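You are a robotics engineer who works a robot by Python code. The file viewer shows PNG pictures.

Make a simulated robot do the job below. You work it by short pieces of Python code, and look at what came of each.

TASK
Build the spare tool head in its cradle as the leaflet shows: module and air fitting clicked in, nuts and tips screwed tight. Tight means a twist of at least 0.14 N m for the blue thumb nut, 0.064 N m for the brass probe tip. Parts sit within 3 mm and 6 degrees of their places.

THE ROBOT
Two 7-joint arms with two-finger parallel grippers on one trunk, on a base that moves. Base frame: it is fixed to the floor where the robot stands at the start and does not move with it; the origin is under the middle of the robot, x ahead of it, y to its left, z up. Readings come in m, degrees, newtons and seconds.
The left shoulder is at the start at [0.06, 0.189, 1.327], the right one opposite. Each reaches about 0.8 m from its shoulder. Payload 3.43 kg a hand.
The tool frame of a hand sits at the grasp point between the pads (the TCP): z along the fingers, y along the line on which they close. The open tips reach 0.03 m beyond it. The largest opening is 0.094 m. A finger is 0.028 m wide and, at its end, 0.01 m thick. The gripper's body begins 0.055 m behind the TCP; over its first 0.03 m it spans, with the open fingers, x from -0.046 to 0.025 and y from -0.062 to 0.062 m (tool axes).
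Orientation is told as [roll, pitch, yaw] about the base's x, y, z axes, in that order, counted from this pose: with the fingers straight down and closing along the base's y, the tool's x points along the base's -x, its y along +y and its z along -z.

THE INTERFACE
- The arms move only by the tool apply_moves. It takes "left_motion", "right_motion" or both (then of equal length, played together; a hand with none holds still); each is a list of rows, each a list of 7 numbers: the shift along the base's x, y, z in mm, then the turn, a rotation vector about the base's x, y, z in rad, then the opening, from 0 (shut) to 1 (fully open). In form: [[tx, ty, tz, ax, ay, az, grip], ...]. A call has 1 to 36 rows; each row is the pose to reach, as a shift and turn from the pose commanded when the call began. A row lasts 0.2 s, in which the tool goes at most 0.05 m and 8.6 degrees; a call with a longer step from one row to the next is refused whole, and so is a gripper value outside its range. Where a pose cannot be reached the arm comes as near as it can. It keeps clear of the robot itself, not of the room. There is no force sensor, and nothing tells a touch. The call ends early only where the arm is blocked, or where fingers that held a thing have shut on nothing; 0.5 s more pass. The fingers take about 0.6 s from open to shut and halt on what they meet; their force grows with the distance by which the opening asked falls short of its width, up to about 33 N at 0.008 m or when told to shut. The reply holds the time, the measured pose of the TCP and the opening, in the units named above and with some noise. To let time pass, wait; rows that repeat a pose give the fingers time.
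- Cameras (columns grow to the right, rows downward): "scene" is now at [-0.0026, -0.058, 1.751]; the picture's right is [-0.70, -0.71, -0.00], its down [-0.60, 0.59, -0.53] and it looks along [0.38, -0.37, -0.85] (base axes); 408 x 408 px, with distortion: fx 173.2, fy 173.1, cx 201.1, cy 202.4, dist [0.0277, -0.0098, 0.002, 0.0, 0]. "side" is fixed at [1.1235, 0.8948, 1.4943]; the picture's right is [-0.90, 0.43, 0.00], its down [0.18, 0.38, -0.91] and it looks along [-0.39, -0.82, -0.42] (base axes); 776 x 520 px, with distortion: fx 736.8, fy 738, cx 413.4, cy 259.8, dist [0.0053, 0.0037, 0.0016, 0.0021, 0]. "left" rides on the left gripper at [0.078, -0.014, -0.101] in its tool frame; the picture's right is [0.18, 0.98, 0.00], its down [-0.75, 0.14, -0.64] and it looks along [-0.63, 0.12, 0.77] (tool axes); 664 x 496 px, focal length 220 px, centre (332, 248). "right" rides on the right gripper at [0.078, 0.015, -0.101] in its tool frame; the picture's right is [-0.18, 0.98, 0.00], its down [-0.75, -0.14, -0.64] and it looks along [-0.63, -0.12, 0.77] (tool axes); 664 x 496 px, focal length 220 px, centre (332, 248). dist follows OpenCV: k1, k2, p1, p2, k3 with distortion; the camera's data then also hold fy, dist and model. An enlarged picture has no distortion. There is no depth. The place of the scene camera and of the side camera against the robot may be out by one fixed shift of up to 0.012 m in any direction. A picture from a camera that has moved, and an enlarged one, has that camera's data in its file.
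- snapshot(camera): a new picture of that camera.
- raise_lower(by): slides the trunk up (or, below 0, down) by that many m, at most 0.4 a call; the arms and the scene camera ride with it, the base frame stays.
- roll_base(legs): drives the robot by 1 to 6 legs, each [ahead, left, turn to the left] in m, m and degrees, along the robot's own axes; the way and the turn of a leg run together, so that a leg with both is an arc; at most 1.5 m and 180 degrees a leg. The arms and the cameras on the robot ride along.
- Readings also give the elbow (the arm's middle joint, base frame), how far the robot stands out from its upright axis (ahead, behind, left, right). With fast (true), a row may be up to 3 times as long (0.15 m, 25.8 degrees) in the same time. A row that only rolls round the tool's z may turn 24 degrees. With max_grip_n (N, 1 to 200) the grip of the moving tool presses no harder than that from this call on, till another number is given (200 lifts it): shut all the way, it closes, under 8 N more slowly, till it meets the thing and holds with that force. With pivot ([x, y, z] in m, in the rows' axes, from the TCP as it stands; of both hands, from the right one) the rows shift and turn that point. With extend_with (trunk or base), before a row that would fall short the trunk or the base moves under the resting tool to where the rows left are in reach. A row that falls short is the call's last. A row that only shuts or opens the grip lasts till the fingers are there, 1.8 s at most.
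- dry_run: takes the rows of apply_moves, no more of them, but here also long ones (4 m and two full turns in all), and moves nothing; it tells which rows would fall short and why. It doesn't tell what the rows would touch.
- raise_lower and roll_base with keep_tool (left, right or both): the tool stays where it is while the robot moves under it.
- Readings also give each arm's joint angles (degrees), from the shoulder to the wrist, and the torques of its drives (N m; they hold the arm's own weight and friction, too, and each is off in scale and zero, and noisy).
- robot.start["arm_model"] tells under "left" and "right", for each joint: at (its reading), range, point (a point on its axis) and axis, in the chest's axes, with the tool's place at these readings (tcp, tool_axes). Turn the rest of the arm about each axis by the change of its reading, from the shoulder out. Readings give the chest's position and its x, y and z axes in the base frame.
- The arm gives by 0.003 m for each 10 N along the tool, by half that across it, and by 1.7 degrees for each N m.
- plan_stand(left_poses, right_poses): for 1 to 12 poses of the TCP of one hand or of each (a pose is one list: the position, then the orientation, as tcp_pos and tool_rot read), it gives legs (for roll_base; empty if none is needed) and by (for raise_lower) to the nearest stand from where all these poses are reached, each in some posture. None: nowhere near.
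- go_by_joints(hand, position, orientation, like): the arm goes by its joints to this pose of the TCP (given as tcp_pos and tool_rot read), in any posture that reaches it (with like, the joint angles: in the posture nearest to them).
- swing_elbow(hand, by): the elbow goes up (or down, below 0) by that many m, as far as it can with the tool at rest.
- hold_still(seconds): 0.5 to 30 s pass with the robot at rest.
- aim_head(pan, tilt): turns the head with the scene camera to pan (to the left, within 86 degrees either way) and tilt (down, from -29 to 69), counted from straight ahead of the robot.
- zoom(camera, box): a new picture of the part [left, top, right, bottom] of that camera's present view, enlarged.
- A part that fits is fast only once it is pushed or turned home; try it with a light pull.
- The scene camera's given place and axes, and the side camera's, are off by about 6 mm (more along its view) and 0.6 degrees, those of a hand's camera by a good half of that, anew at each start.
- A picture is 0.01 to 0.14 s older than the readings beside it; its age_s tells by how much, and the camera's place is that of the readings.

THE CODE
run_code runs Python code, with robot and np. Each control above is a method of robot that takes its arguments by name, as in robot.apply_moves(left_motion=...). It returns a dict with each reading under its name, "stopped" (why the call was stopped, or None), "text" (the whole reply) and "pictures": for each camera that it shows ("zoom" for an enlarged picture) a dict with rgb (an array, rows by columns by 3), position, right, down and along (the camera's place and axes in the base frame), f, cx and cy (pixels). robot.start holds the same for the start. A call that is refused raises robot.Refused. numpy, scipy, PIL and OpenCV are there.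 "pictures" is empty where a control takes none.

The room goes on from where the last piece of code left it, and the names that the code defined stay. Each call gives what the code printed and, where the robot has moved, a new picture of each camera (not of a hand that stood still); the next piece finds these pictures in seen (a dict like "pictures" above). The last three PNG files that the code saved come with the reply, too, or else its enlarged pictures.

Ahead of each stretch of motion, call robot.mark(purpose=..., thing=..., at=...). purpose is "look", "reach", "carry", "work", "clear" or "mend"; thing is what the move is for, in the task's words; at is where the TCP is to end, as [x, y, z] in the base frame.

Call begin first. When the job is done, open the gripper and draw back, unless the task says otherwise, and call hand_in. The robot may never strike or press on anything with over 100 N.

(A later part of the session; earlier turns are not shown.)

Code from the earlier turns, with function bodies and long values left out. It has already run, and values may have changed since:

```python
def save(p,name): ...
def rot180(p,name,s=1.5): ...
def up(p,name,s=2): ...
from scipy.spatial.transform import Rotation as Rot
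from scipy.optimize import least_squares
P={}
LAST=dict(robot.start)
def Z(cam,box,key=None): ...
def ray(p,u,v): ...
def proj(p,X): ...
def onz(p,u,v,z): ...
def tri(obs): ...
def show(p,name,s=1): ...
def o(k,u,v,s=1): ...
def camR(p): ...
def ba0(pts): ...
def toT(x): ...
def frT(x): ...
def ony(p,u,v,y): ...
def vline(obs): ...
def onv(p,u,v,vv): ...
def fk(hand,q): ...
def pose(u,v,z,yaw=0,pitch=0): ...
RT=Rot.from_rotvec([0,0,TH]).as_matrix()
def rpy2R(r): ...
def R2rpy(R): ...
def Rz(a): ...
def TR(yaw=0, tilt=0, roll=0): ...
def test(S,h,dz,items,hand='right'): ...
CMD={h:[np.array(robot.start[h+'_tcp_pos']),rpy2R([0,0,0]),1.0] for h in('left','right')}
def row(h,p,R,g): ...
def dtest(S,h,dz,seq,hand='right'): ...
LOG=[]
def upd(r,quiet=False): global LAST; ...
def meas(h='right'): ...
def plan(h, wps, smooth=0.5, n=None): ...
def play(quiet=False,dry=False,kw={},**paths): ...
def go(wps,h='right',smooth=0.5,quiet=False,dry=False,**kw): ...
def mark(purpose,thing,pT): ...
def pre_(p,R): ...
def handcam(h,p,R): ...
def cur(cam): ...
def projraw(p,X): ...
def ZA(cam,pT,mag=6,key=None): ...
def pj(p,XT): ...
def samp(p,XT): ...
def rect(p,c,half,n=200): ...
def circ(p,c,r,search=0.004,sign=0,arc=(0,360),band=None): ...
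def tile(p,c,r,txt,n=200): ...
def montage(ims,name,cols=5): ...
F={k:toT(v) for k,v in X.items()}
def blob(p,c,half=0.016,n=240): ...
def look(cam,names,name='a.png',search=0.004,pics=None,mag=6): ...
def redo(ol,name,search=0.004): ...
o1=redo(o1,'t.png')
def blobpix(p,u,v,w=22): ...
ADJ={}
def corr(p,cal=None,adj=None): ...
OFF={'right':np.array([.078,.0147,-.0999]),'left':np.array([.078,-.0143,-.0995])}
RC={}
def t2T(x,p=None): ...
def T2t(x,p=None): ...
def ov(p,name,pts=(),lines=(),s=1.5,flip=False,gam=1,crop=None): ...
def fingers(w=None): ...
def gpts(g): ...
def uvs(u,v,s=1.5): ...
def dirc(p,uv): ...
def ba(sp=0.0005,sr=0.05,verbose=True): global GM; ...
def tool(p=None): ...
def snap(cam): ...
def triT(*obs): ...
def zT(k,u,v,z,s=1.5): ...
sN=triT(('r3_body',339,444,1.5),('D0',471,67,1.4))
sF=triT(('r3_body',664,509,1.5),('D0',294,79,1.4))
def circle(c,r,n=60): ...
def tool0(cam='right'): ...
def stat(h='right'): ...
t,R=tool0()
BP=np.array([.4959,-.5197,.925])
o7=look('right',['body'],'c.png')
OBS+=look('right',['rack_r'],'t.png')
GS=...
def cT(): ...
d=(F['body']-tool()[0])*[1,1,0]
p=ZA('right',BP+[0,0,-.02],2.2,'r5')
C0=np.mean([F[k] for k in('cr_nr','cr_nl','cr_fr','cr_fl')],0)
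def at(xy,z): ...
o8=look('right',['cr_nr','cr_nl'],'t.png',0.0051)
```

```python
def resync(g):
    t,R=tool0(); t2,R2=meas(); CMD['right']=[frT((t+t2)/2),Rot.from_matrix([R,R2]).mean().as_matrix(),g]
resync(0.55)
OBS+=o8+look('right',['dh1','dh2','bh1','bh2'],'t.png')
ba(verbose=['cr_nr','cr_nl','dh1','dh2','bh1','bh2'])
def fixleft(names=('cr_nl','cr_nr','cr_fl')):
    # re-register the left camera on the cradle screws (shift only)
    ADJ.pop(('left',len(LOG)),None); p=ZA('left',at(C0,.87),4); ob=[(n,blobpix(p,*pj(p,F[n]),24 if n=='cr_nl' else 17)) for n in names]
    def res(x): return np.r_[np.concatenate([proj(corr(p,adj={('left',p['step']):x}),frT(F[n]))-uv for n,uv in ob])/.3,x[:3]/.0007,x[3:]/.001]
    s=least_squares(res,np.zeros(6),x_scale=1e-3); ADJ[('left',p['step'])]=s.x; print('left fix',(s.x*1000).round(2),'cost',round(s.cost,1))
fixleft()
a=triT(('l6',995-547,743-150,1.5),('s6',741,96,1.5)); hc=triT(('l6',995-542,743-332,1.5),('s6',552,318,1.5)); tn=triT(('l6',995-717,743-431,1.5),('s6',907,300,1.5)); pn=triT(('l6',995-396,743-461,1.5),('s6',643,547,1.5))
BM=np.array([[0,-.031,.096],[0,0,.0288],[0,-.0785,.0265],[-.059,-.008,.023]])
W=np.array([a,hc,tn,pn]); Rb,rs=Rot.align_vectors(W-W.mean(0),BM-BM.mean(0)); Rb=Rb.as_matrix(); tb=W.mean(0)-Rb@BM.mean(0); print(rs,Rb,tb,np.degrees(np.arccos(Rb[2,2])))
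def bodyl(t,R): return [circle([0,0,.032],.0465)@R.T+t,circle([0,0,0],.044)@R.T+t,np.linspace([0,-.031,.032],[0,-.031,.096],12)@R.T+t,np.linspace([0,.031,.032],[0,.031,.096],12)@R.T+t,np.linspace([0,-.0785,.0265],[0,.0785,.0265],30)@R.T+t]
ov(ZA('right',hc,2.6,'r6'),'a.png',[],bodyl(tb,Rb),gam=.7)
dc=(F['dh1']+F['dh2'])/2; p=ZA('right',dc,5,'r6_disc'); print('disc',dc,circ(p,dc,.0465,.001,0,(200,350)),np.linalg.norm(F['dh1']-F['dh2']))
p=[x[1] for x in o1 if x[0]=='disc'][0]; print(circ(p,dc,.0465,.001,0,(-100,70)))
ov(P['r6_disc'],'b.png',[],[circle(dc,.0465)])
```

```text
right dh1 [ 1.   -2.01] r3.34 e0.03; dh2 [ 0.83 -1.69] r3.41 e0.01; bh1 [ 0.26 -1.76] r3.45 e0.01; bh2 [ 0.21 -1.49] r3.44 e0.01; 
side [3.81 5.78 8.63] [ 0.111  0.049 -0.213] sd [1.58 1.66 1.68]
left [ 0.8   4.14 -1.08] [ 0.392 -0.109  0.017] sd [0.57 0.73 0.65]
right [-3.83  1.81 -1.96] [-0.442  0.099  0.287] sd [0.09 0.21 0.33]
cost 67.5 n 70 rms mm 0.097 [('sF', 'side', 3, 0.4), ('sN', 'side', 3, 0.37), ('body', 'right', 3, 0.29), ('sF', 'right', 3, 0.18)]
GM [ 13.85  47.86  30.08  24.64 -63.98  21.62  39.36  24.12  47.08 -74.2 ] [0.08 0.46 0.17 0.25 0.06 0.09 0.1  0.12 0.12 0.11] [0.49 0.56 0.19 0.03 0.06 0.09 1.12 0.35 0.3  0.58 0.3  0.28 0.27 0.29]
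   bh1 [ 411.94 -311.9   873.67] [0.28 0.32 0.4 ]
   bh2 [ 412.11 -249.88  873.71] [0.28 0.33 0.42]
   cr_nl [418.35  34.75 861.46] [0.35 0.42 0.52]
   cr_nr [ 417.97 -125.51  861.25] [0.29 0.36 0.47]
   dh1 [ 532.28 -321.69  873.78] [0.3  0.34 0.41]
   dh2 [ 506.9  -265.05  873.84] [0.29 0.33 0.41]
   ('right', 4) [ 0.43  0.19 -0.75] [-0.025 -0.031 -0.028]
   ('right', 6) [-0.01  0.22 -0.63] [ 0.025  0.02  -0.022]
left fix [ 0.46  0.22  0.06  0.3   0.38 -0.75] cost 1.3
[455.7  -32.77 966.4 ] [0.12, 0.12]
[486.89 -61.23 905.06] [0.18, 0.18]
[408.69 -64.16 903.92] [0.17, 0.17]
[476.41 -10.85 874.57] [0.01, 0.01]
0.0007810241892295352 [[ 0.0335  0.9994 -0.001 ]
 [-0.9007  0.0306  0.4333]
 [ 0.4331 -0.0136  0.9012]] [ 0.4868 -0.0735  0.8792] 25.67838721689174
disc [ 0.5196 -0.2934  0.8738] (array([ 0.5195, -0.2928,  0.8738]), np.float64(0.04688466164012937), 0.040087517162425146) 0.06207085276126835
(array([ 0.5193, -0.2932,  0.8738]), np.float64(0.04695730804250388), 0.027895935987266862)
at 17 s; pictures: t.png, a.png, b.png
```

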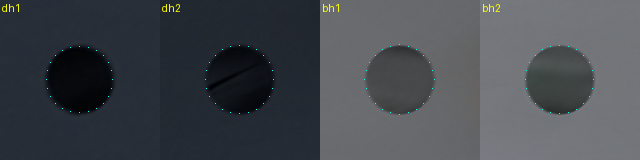

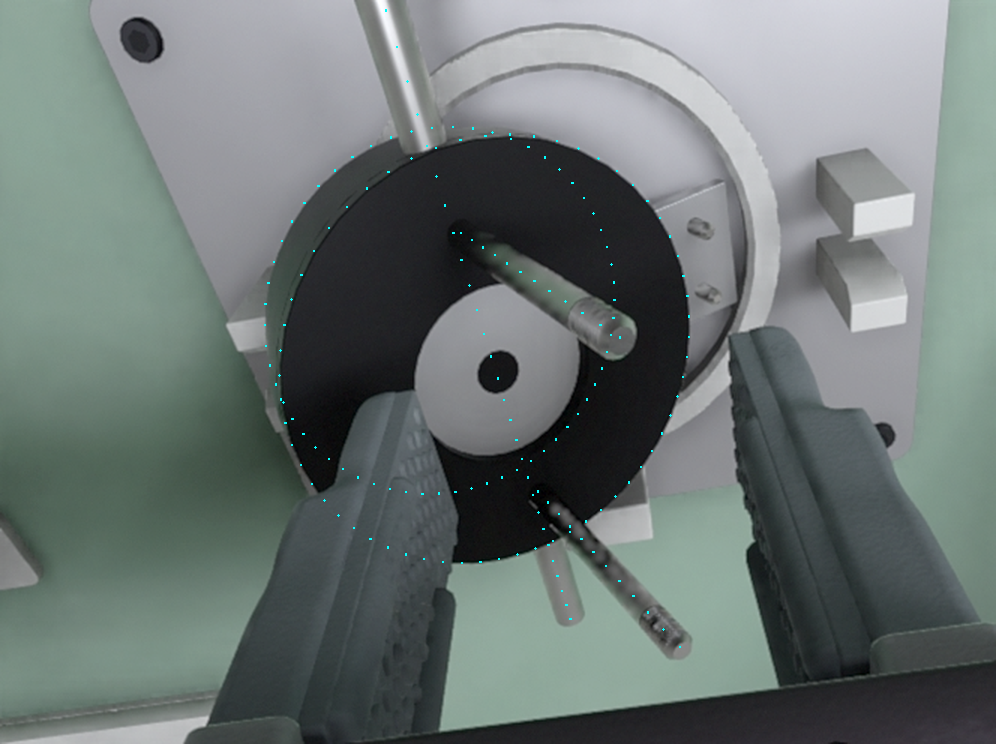

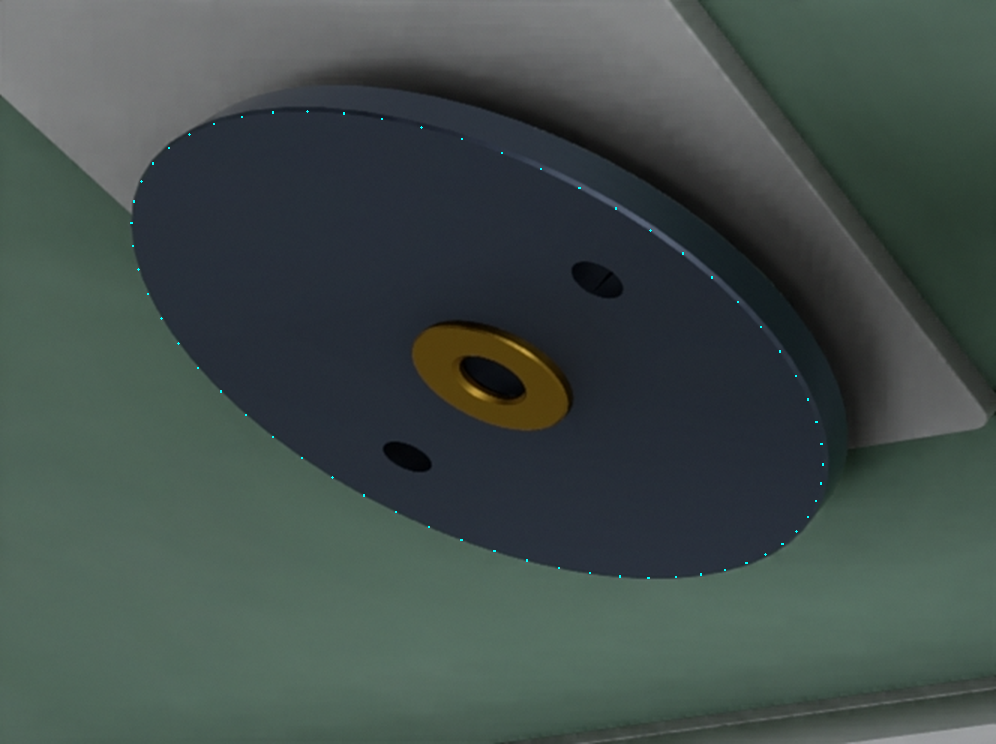

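```python
def Rw(Rb_,R): return RT@Rb_@RT.T@R
gB=np.array([-.0014,-.031,.074]); RG=Rw(Rb,TR(0,-13)); pG=tb+Rb@gB; print(pG)
w=[(cT()+[0,0,.04],None,None,.1),(at(pG,1.012)+[0,.006,0],TR(-88,5),.34),(pG,RG,None,.08)]
go(w,dry=True)
```

```text
[ 0.4557 -0.0411  0.9457]
every row is in reach
at 17 s; pictures: scene, side
```

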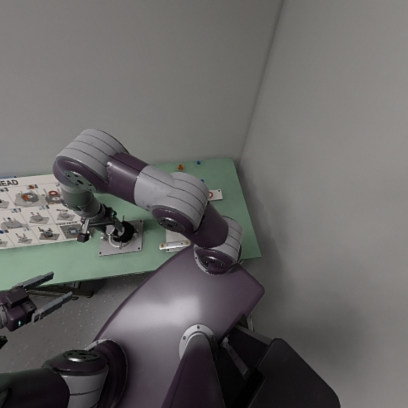

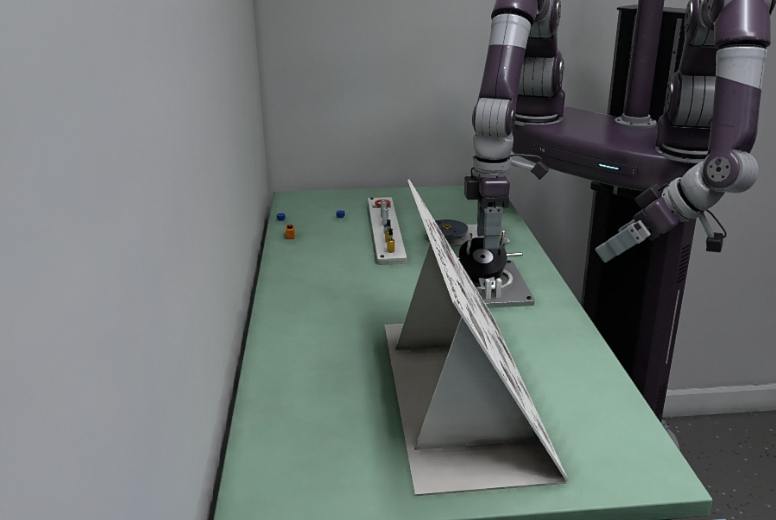

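```python
mark('mend','tool head body',pG)
go(w); fixleft()
def views(c,lines=(),pts=(),mr=3,ml=4,ms=6,gam=.7,which='rls'):
    n=len(LOG)
    if 'r' in which: ov(ZA('right',c,mr,'r'),'a.png',pts,lines,gam=gam); P[f'r{n}']=P['r']
    if 'l' in which: ov(ZA('left',c,ml,'l'),'b.png',pts,lines,flip=True,gam=gam); P[f'l{n}']=P['l']
    if 's' in which: ov(ZA('side',c,ms,'s'),'c.png',pts,lines,gam=gam); P[f's{n}']=P['s']
views(pG-[0,0,.02],bodyl(tb,Rb),fingers(),which='rs')
print(T2t(tb+Rb@[0,-.031,.096])*1000,T2t(tb+Rb@[0,-.031,.044])*1000)
```

```text
t 21.8 cmd [455.7 -41.1 945.7] read-cmd [ 0.7 -1.  -0.6] [-0.  -0.2 -0.2] cam-cmd [ 1.97 -2.1  -0.54] [ 0.02 -0.13 -0.34] w 0.0316 
   q [-32.3, 42.8, 21.5, 78.9, -5.2, 49.0, 162.4] tau [-0.02, -14.47, -13.48, -2.98, -0.07, 0.2, -0.05] chest z 1.1871
left fix [ 0.33  0.19 -0.04  0.23  0.56 -0.69] cost 1.1
[  5.579   -1.93   -22.7232] [-6.1409 -1.9021 27.9388]
at 22 s; pictures: scene, right, side, a.png, c.png
```

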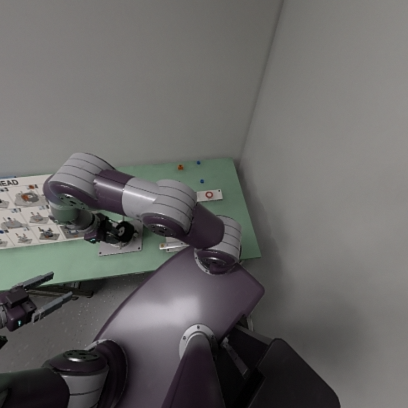

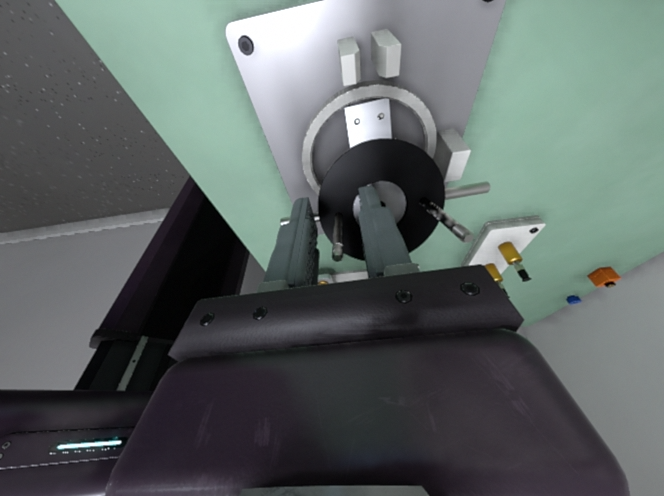

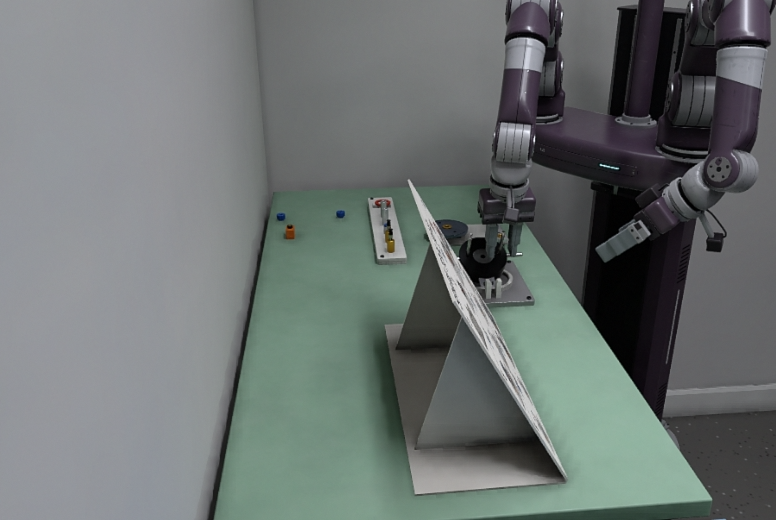

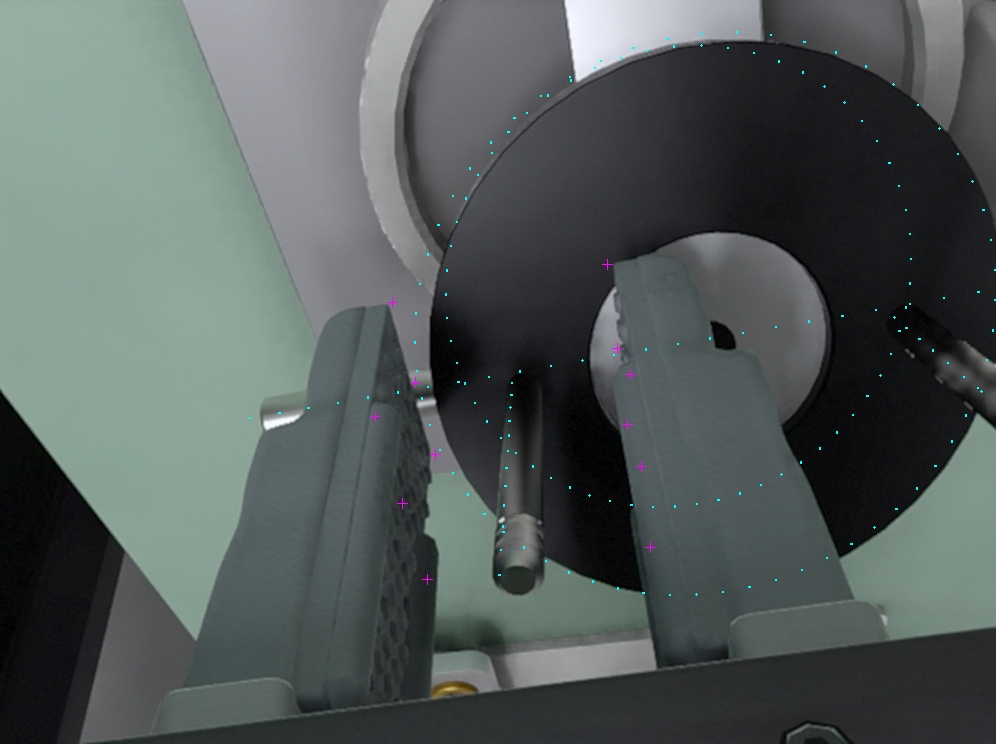

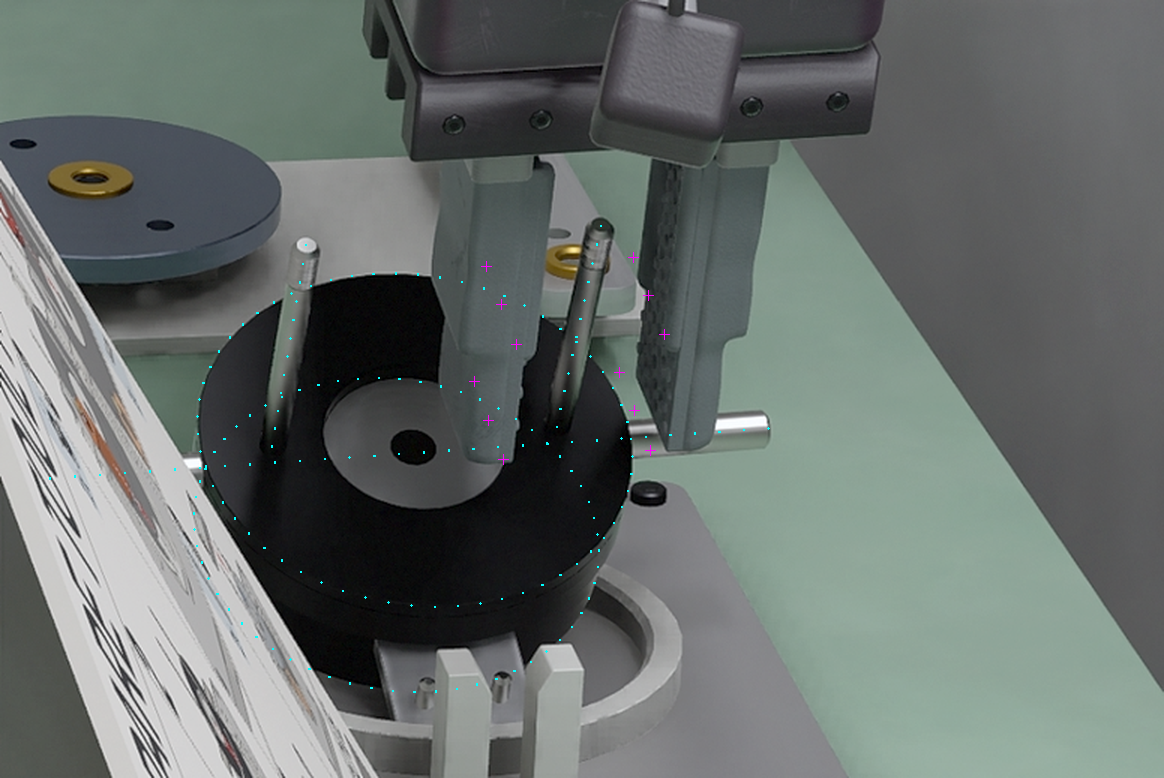

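```python
def fixcam(ob,sig=3e-4):
    p=ob[0][1]; key=(p['cam'],p['step'])
    def res(x):
        r=[]
        for n,p,uv in ob:
            q=corr(p,adj={key:x}); d=frT(F[n] if isinstance(n,str) else n)-q['position']; r+=list(np.cross(d/np.linalg.norm(d),ray(q,*uv)[1])/sig)
        return np.r_[r,x[:3]/.001,x[3:]/.0015]
    s=least_squares(res,np.zeros(6),x_scale=1e-3,loss='soft_l1',f_scale=2); ADJ[key]=s.x
    if key[0]=='right' and key[1]==len(LOG):
        t,R=tool(); print('true-cmd',((t-cT())*1000).round(2),np.degrees(Rot.from_matrix(R@(RT.T@CMD['right'][1]).T).as_rotvec()).round(2),'cost',round(s.cost,1))
def fixright(names,name='t.png',search=.0051):
    ADJ.pop(('right',len(LOG)),None); ob=look('right',names,name,search); fixcam(ob); return ob
def intool(p,u,v,z=None,x=None,s=1.5):
    p=P[p] if isinstance(p,str) else p
    o_,d=ray(corr(p),*uvs(u,v,s)); t,R=tool(p); o_=(toT(o_)-t)@R; d=toT(d)@R
    return o_+d*((z-o_[2])/d[2] if z is not None else (x-o_[0])/d[0])
OBS+=fixright(['cr_nl','rack_l'],'/tmp/t.png')
print(intool('r',517,578,-.0227)*1000)
go([(None,None,0.0)],smooth=.2,max_grip_n=200)
```

```text
right cr_nl [ 1.99 -1.73] r4.33 e0.00; rack_l [ 2.1  -1.99] r5.30 e0.00; 
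true-cmd [ 0.09 -0.4  -0.47] [ 0.06 -0.09 -0.33] cost 2.8
[  4.7579  -0.132  -22.7   ]
t 23.2 cmd [455.7 -41.1 945.7] read-cmd [ 0.7 -1.5 -0.2] [-0.1 -0.   0.1] cam-cmd [ 0.64 -2.85  0.02] [-0.1   0.03  0.16] w 0.0054 
   q [-32.3, 42.8, 21.4, 78.8, -5.3, 49.3, 162.0] tau [-0.4, -14.28, -14.5, -3.89, -0.08, 0.03, -0.07] chest z 1.1871
at 23 s; pictures: scene, right, side, t.png
```

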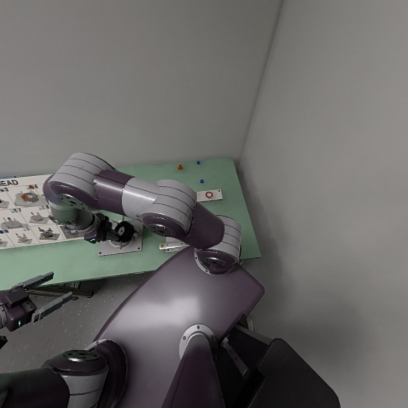

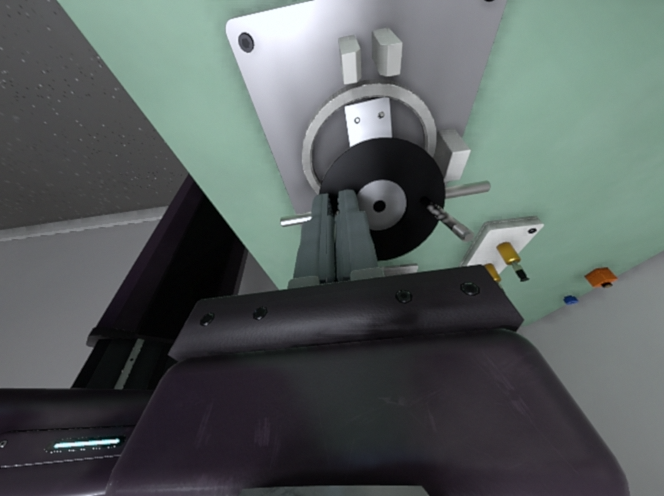

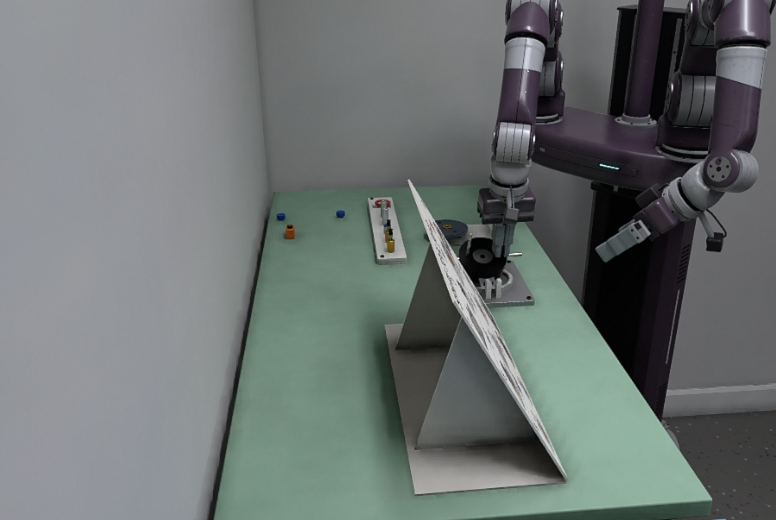

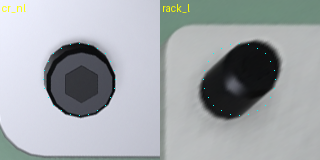

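```python
def hand_for(t,R): return t+R@gB,Rw(R,TR(0,-13))
piv=np.array([.484,-.107,.8955]); RL=Rz(-88); dr=Rot.from_matrix(RL@Rb.T).as_rotvec(); w=[]
for f in(.25,.5,.75,1):
    Q=Rot.from_rotvec(dr*f).as_matrix(); w.append((*hand_for(piv+Q@(tb-piv)+[0,0,.002+.004*f],Q@Rb),None,.06,25))
w.append((*hand_for(at(C0,.900),Rz(-70)),None,.05,30))
mark('mend','tool head body',w[-1][0])
go(w); fixleft(); fixright(['cr_nl'],'/tmp/t.png')
views(at(C0,.92),bodyl(at(C0,.900),Rz(-70)),mr=2.5)
```

```text
t 25.9 cmd [453.6 -54.6 974. ] read-cmd [-0.1 -1.5  1.1] [ 0.  -0.1 -0.1] cam-cmd [ 1.09 -1.74 -0.05] [ 0.18 -0.02 -0.25] w 0.0054 
   q [-25.0, 19.6, 37.2, 94.2, 26.0, 21.9, 109.4] tau [-0.66, -13.01, -16.32, -4.2, 0.06, -0.56, -0.04] chest z 1.187
left fix [ 0.29  0.3  -0.08  0.3   0.46 -0.65] cost 1.2
right cr_nl [ 0.36 -0.19] r4.18 e0.00; 
true-cmd [ 0.76 -1.58  0.  ] [ 0.18 -0.01 -0.25] cost 0.1
at 26 s; pictures: scene, right, side, a.png, b.png, c.png
```

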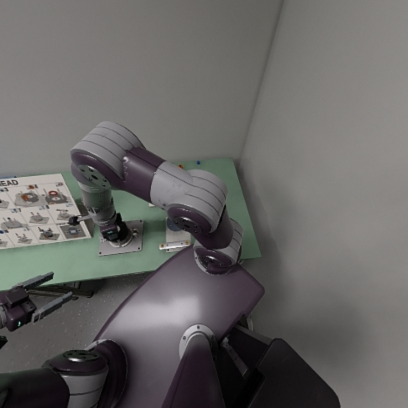

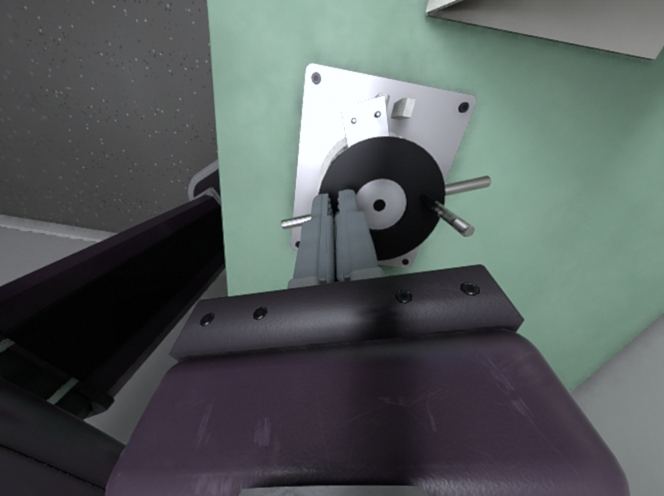

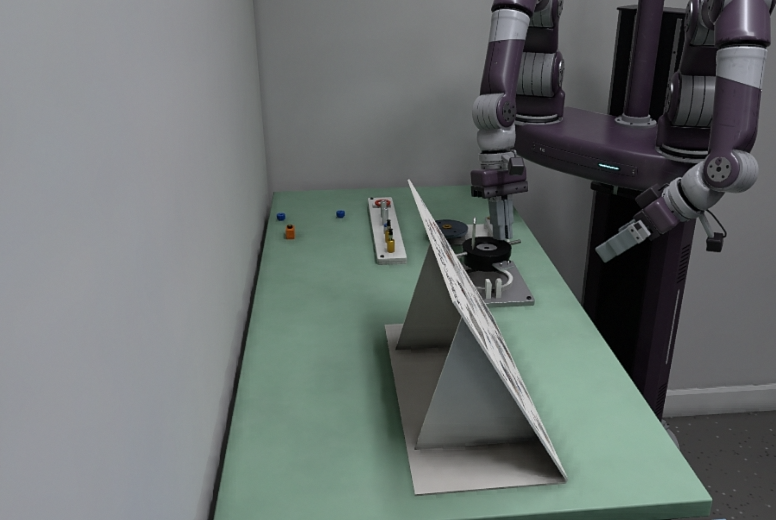

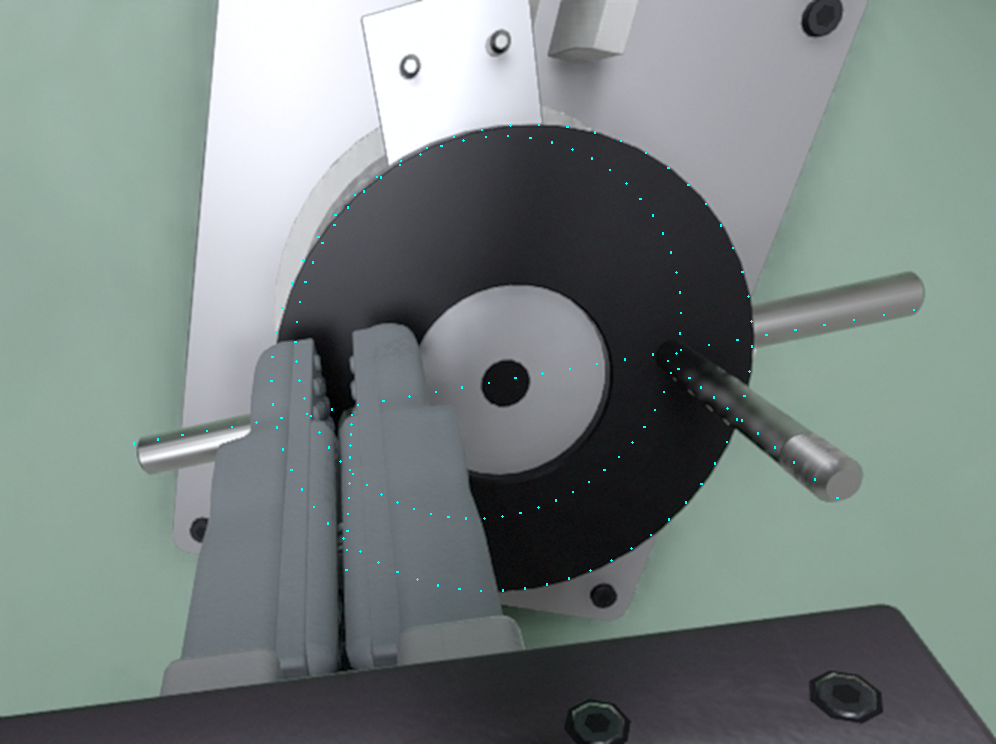

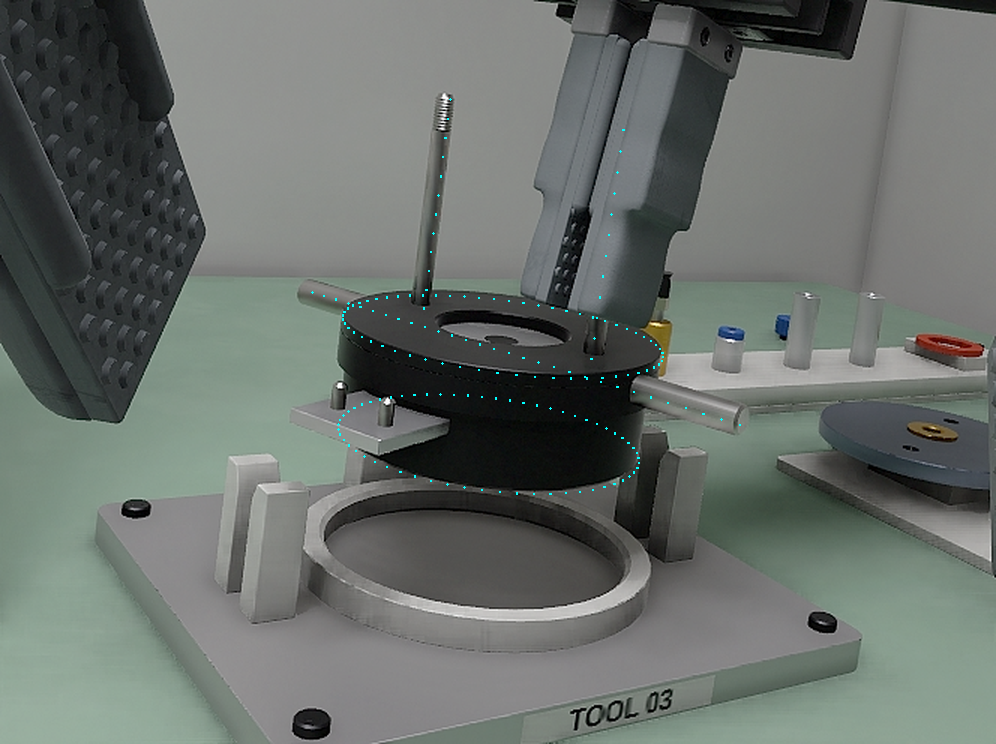

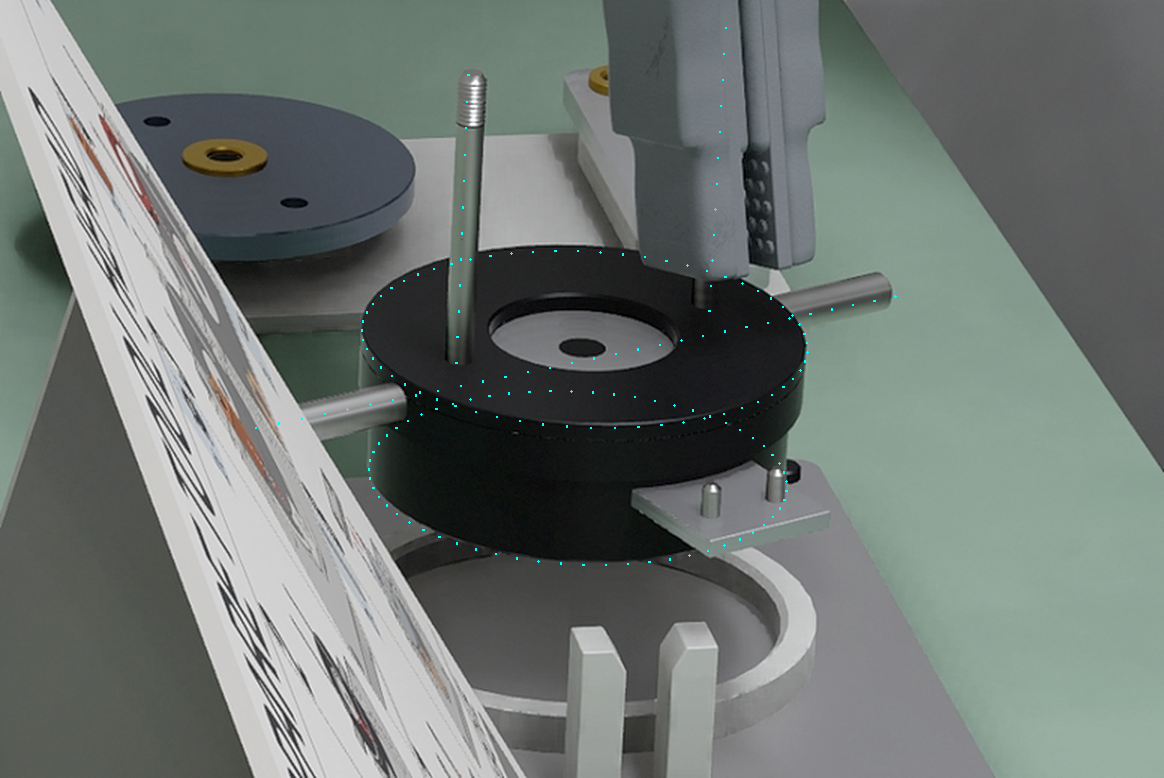

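```python
OBS+=fixright(['cr_nl','cr_fl'],'/tmp/t.png')
w=[(*hand_for(at(C0,z),Rz(y)),None,.05,35) for y,z in((-53,.897),(-36,.894),(-19,.89),(-2,.885),(-2,.874))]
mark('mend','tool head body',w[-1][0])
go(w); fixleft(); OBS+=fixright(['cr_nl','cr_nr','bh2','dh2'],'/tmp/t.png')
views(at(C0,.90),bodyl(at(C0,.874),Rz(0)),mr=2.5)
```

```text
right cr_nl [ 0.36 -0.19] r4.18 e0.00; cr_fl [-0.02 -0.38] r4.48 e0.00; 
true-cmd [ 0.91 -1.61  0.57] [ 0.18 -0.03 -0.18] cost 0.6
t 28.9 cmd [480.7 -76.2 948. ] read-cmd [ 1.7 -1.6  0.5] [-0.1  0.  -0.4] cam-cmd [ 1.77 -1.82  0.66] [ 0.02 -0.06 -0.39] w 0.0054 
   q [-19.1, 28.8, 38.0, 80.0, 17.1, 41.0, 45.6] tau [-0.13, -15.09, -15.98, -3.97, 0.25, 0.2, -0.07] chest z 1.187
left fix [ 0.29  0.28 -0.09  0.36  0.48 -0.71] cost 1.3
right cr_nl [-0.01 -1.16] r4.45 e0.00; cr_nr [ 0.02 -0.7 ] r4.31 e0.00; bh2 [ 0.01 -0.32] r3.42 e0.01; dh2 [-0.11 -0.36] r3.39 e0.02; 
true-cmd [ 1.83 -1.03  1.21] [ 0.05 -0.03 -0.4 ] cost 1.0
at 29 s; pictures: scene, right, side, a.png, b.png, c.png
```

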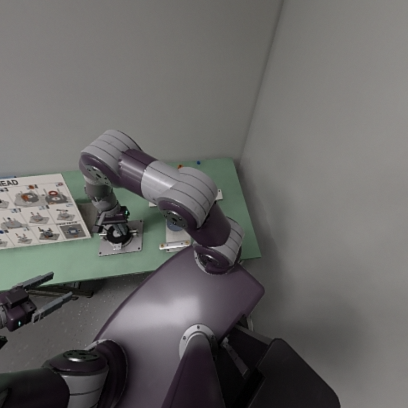

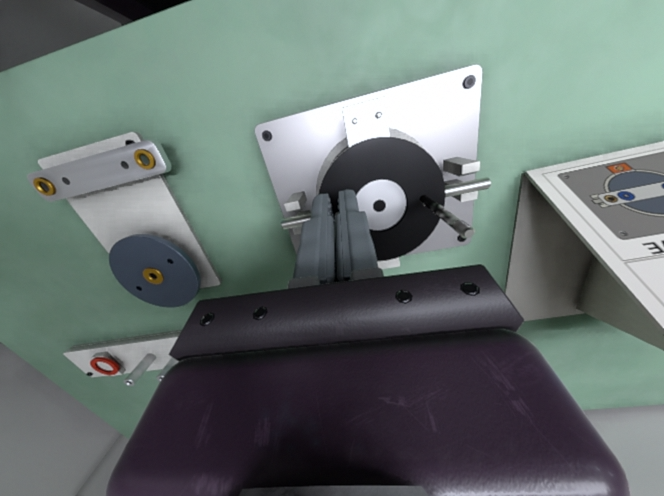

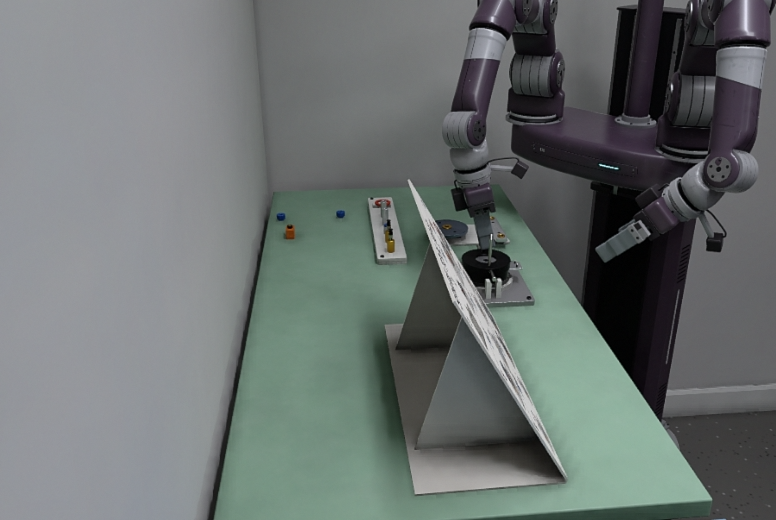

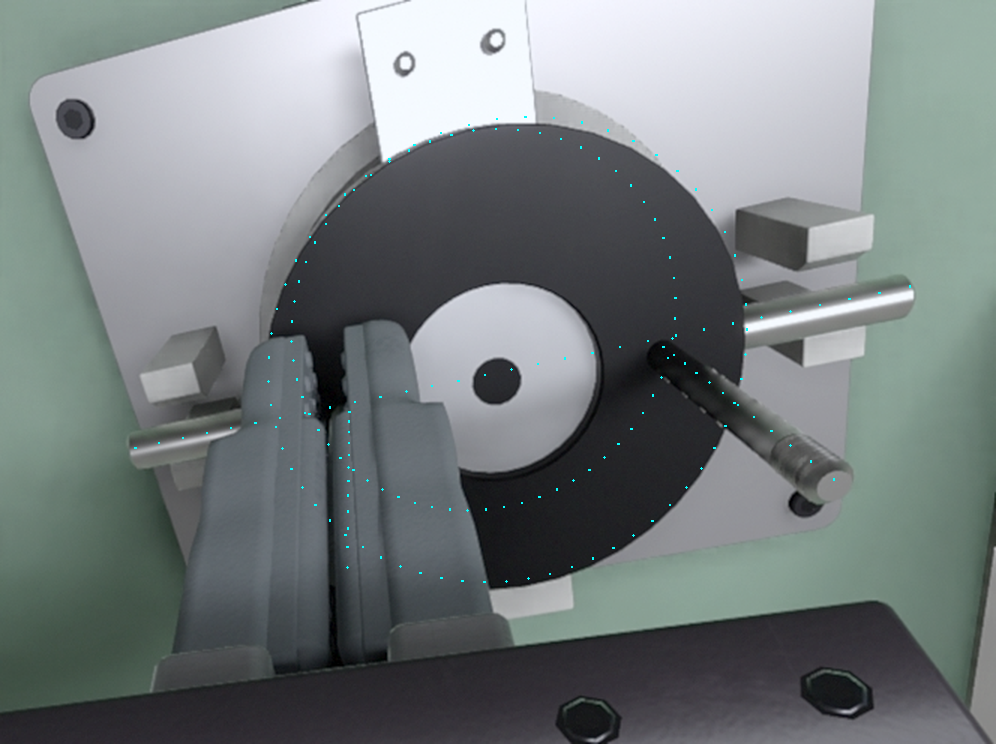

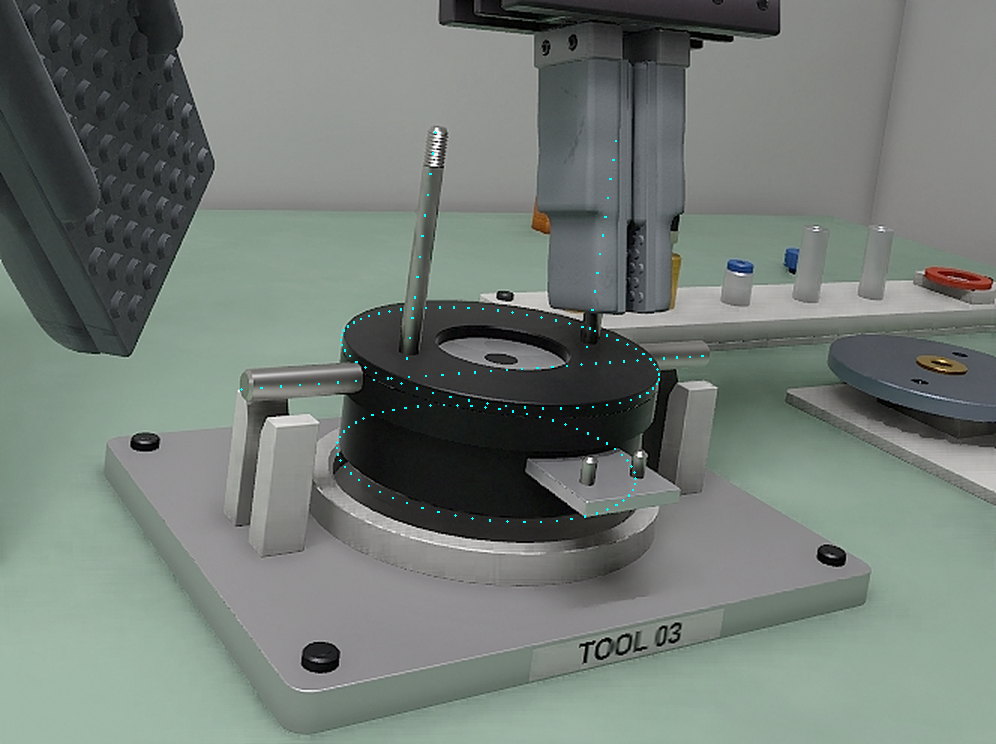

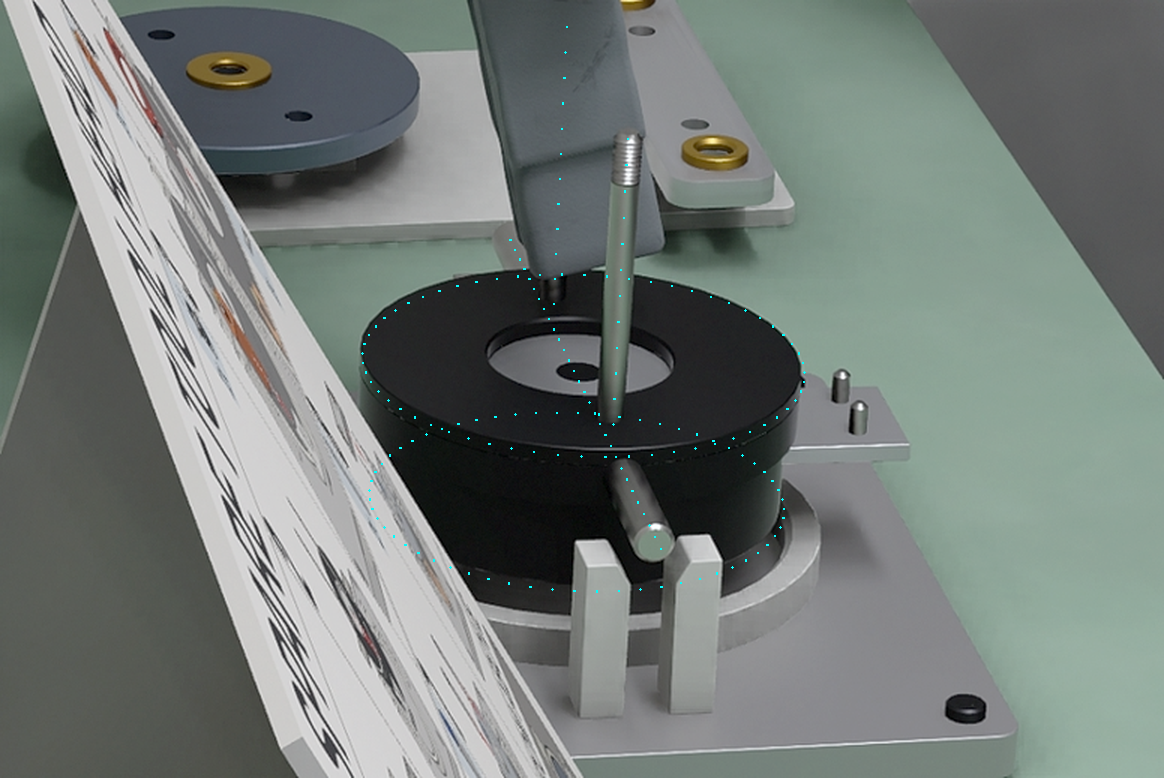

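```python
hc=triT(('r',497,381,1.5),('l',995-501,743-359,1.5),('s',578,371,1.5))
d=(C0-hc)*[1,1,0]; zb=hc[2]-.0288; print(d,zb)
p1=cT()+d+[-.0003,0,-.003]; p2=at(p1,cT()[2]-(zb-.8598)-.0005)
mark('carry','tool head body',p2)
go([(p1,TR(-2.3,-13),None,.02),(p2,None,None,.02)],smooth=.3); fixleft(); fixright(['cr_nl','cr_nr','bh2','dh2'],'/tmp/t.png')
views(at(C0,.89),bodyl(at(C0,.860),Rz(0)),mr=2.5,which='ls')
```

```text
[483.92 -46.19 903.61] [0.13, 0.17, 0.16]
[-0.0007  0.0009 -0.    ] 0.8748114948932985
t 30.3 cmd [479.7 -75.3 932.5] read-cmd [ 1.6 -2.7  1.1] [ 0.2  0.2 -0.1] cam-cmd [ 1.33 -1.94  2.01] [ 0.22  0.16 -0.11] w 0.0054 
   q [-19.3, 30.8, 38.6, 79.0, 18.0, 39.5, 44.7] tau [-1.25, -11.59, -12.94, -2.81, 0.24, 0.48, -0.02] chest z 1.1875
left fix [ 1.39  0.43 -0.2  -0.27  1.46  0.57] cost 3.7
right cr_nl [-0.41 -1.35] r4.47 e0.00; cr_nr [-0.42 -0.84] r4.34 e0.00; bh2 [-0.39 -0.56] r3.42 e0.01; dh2 [-0.58 -0.35] r3.39 e0.02; 
true-cmd [ 1.72 -1.    2.63] [ 0.26  0.12 -0.12] cost 1.3
at 30 s; pictures: scene, right, side, t.png, b.png, c.png
```

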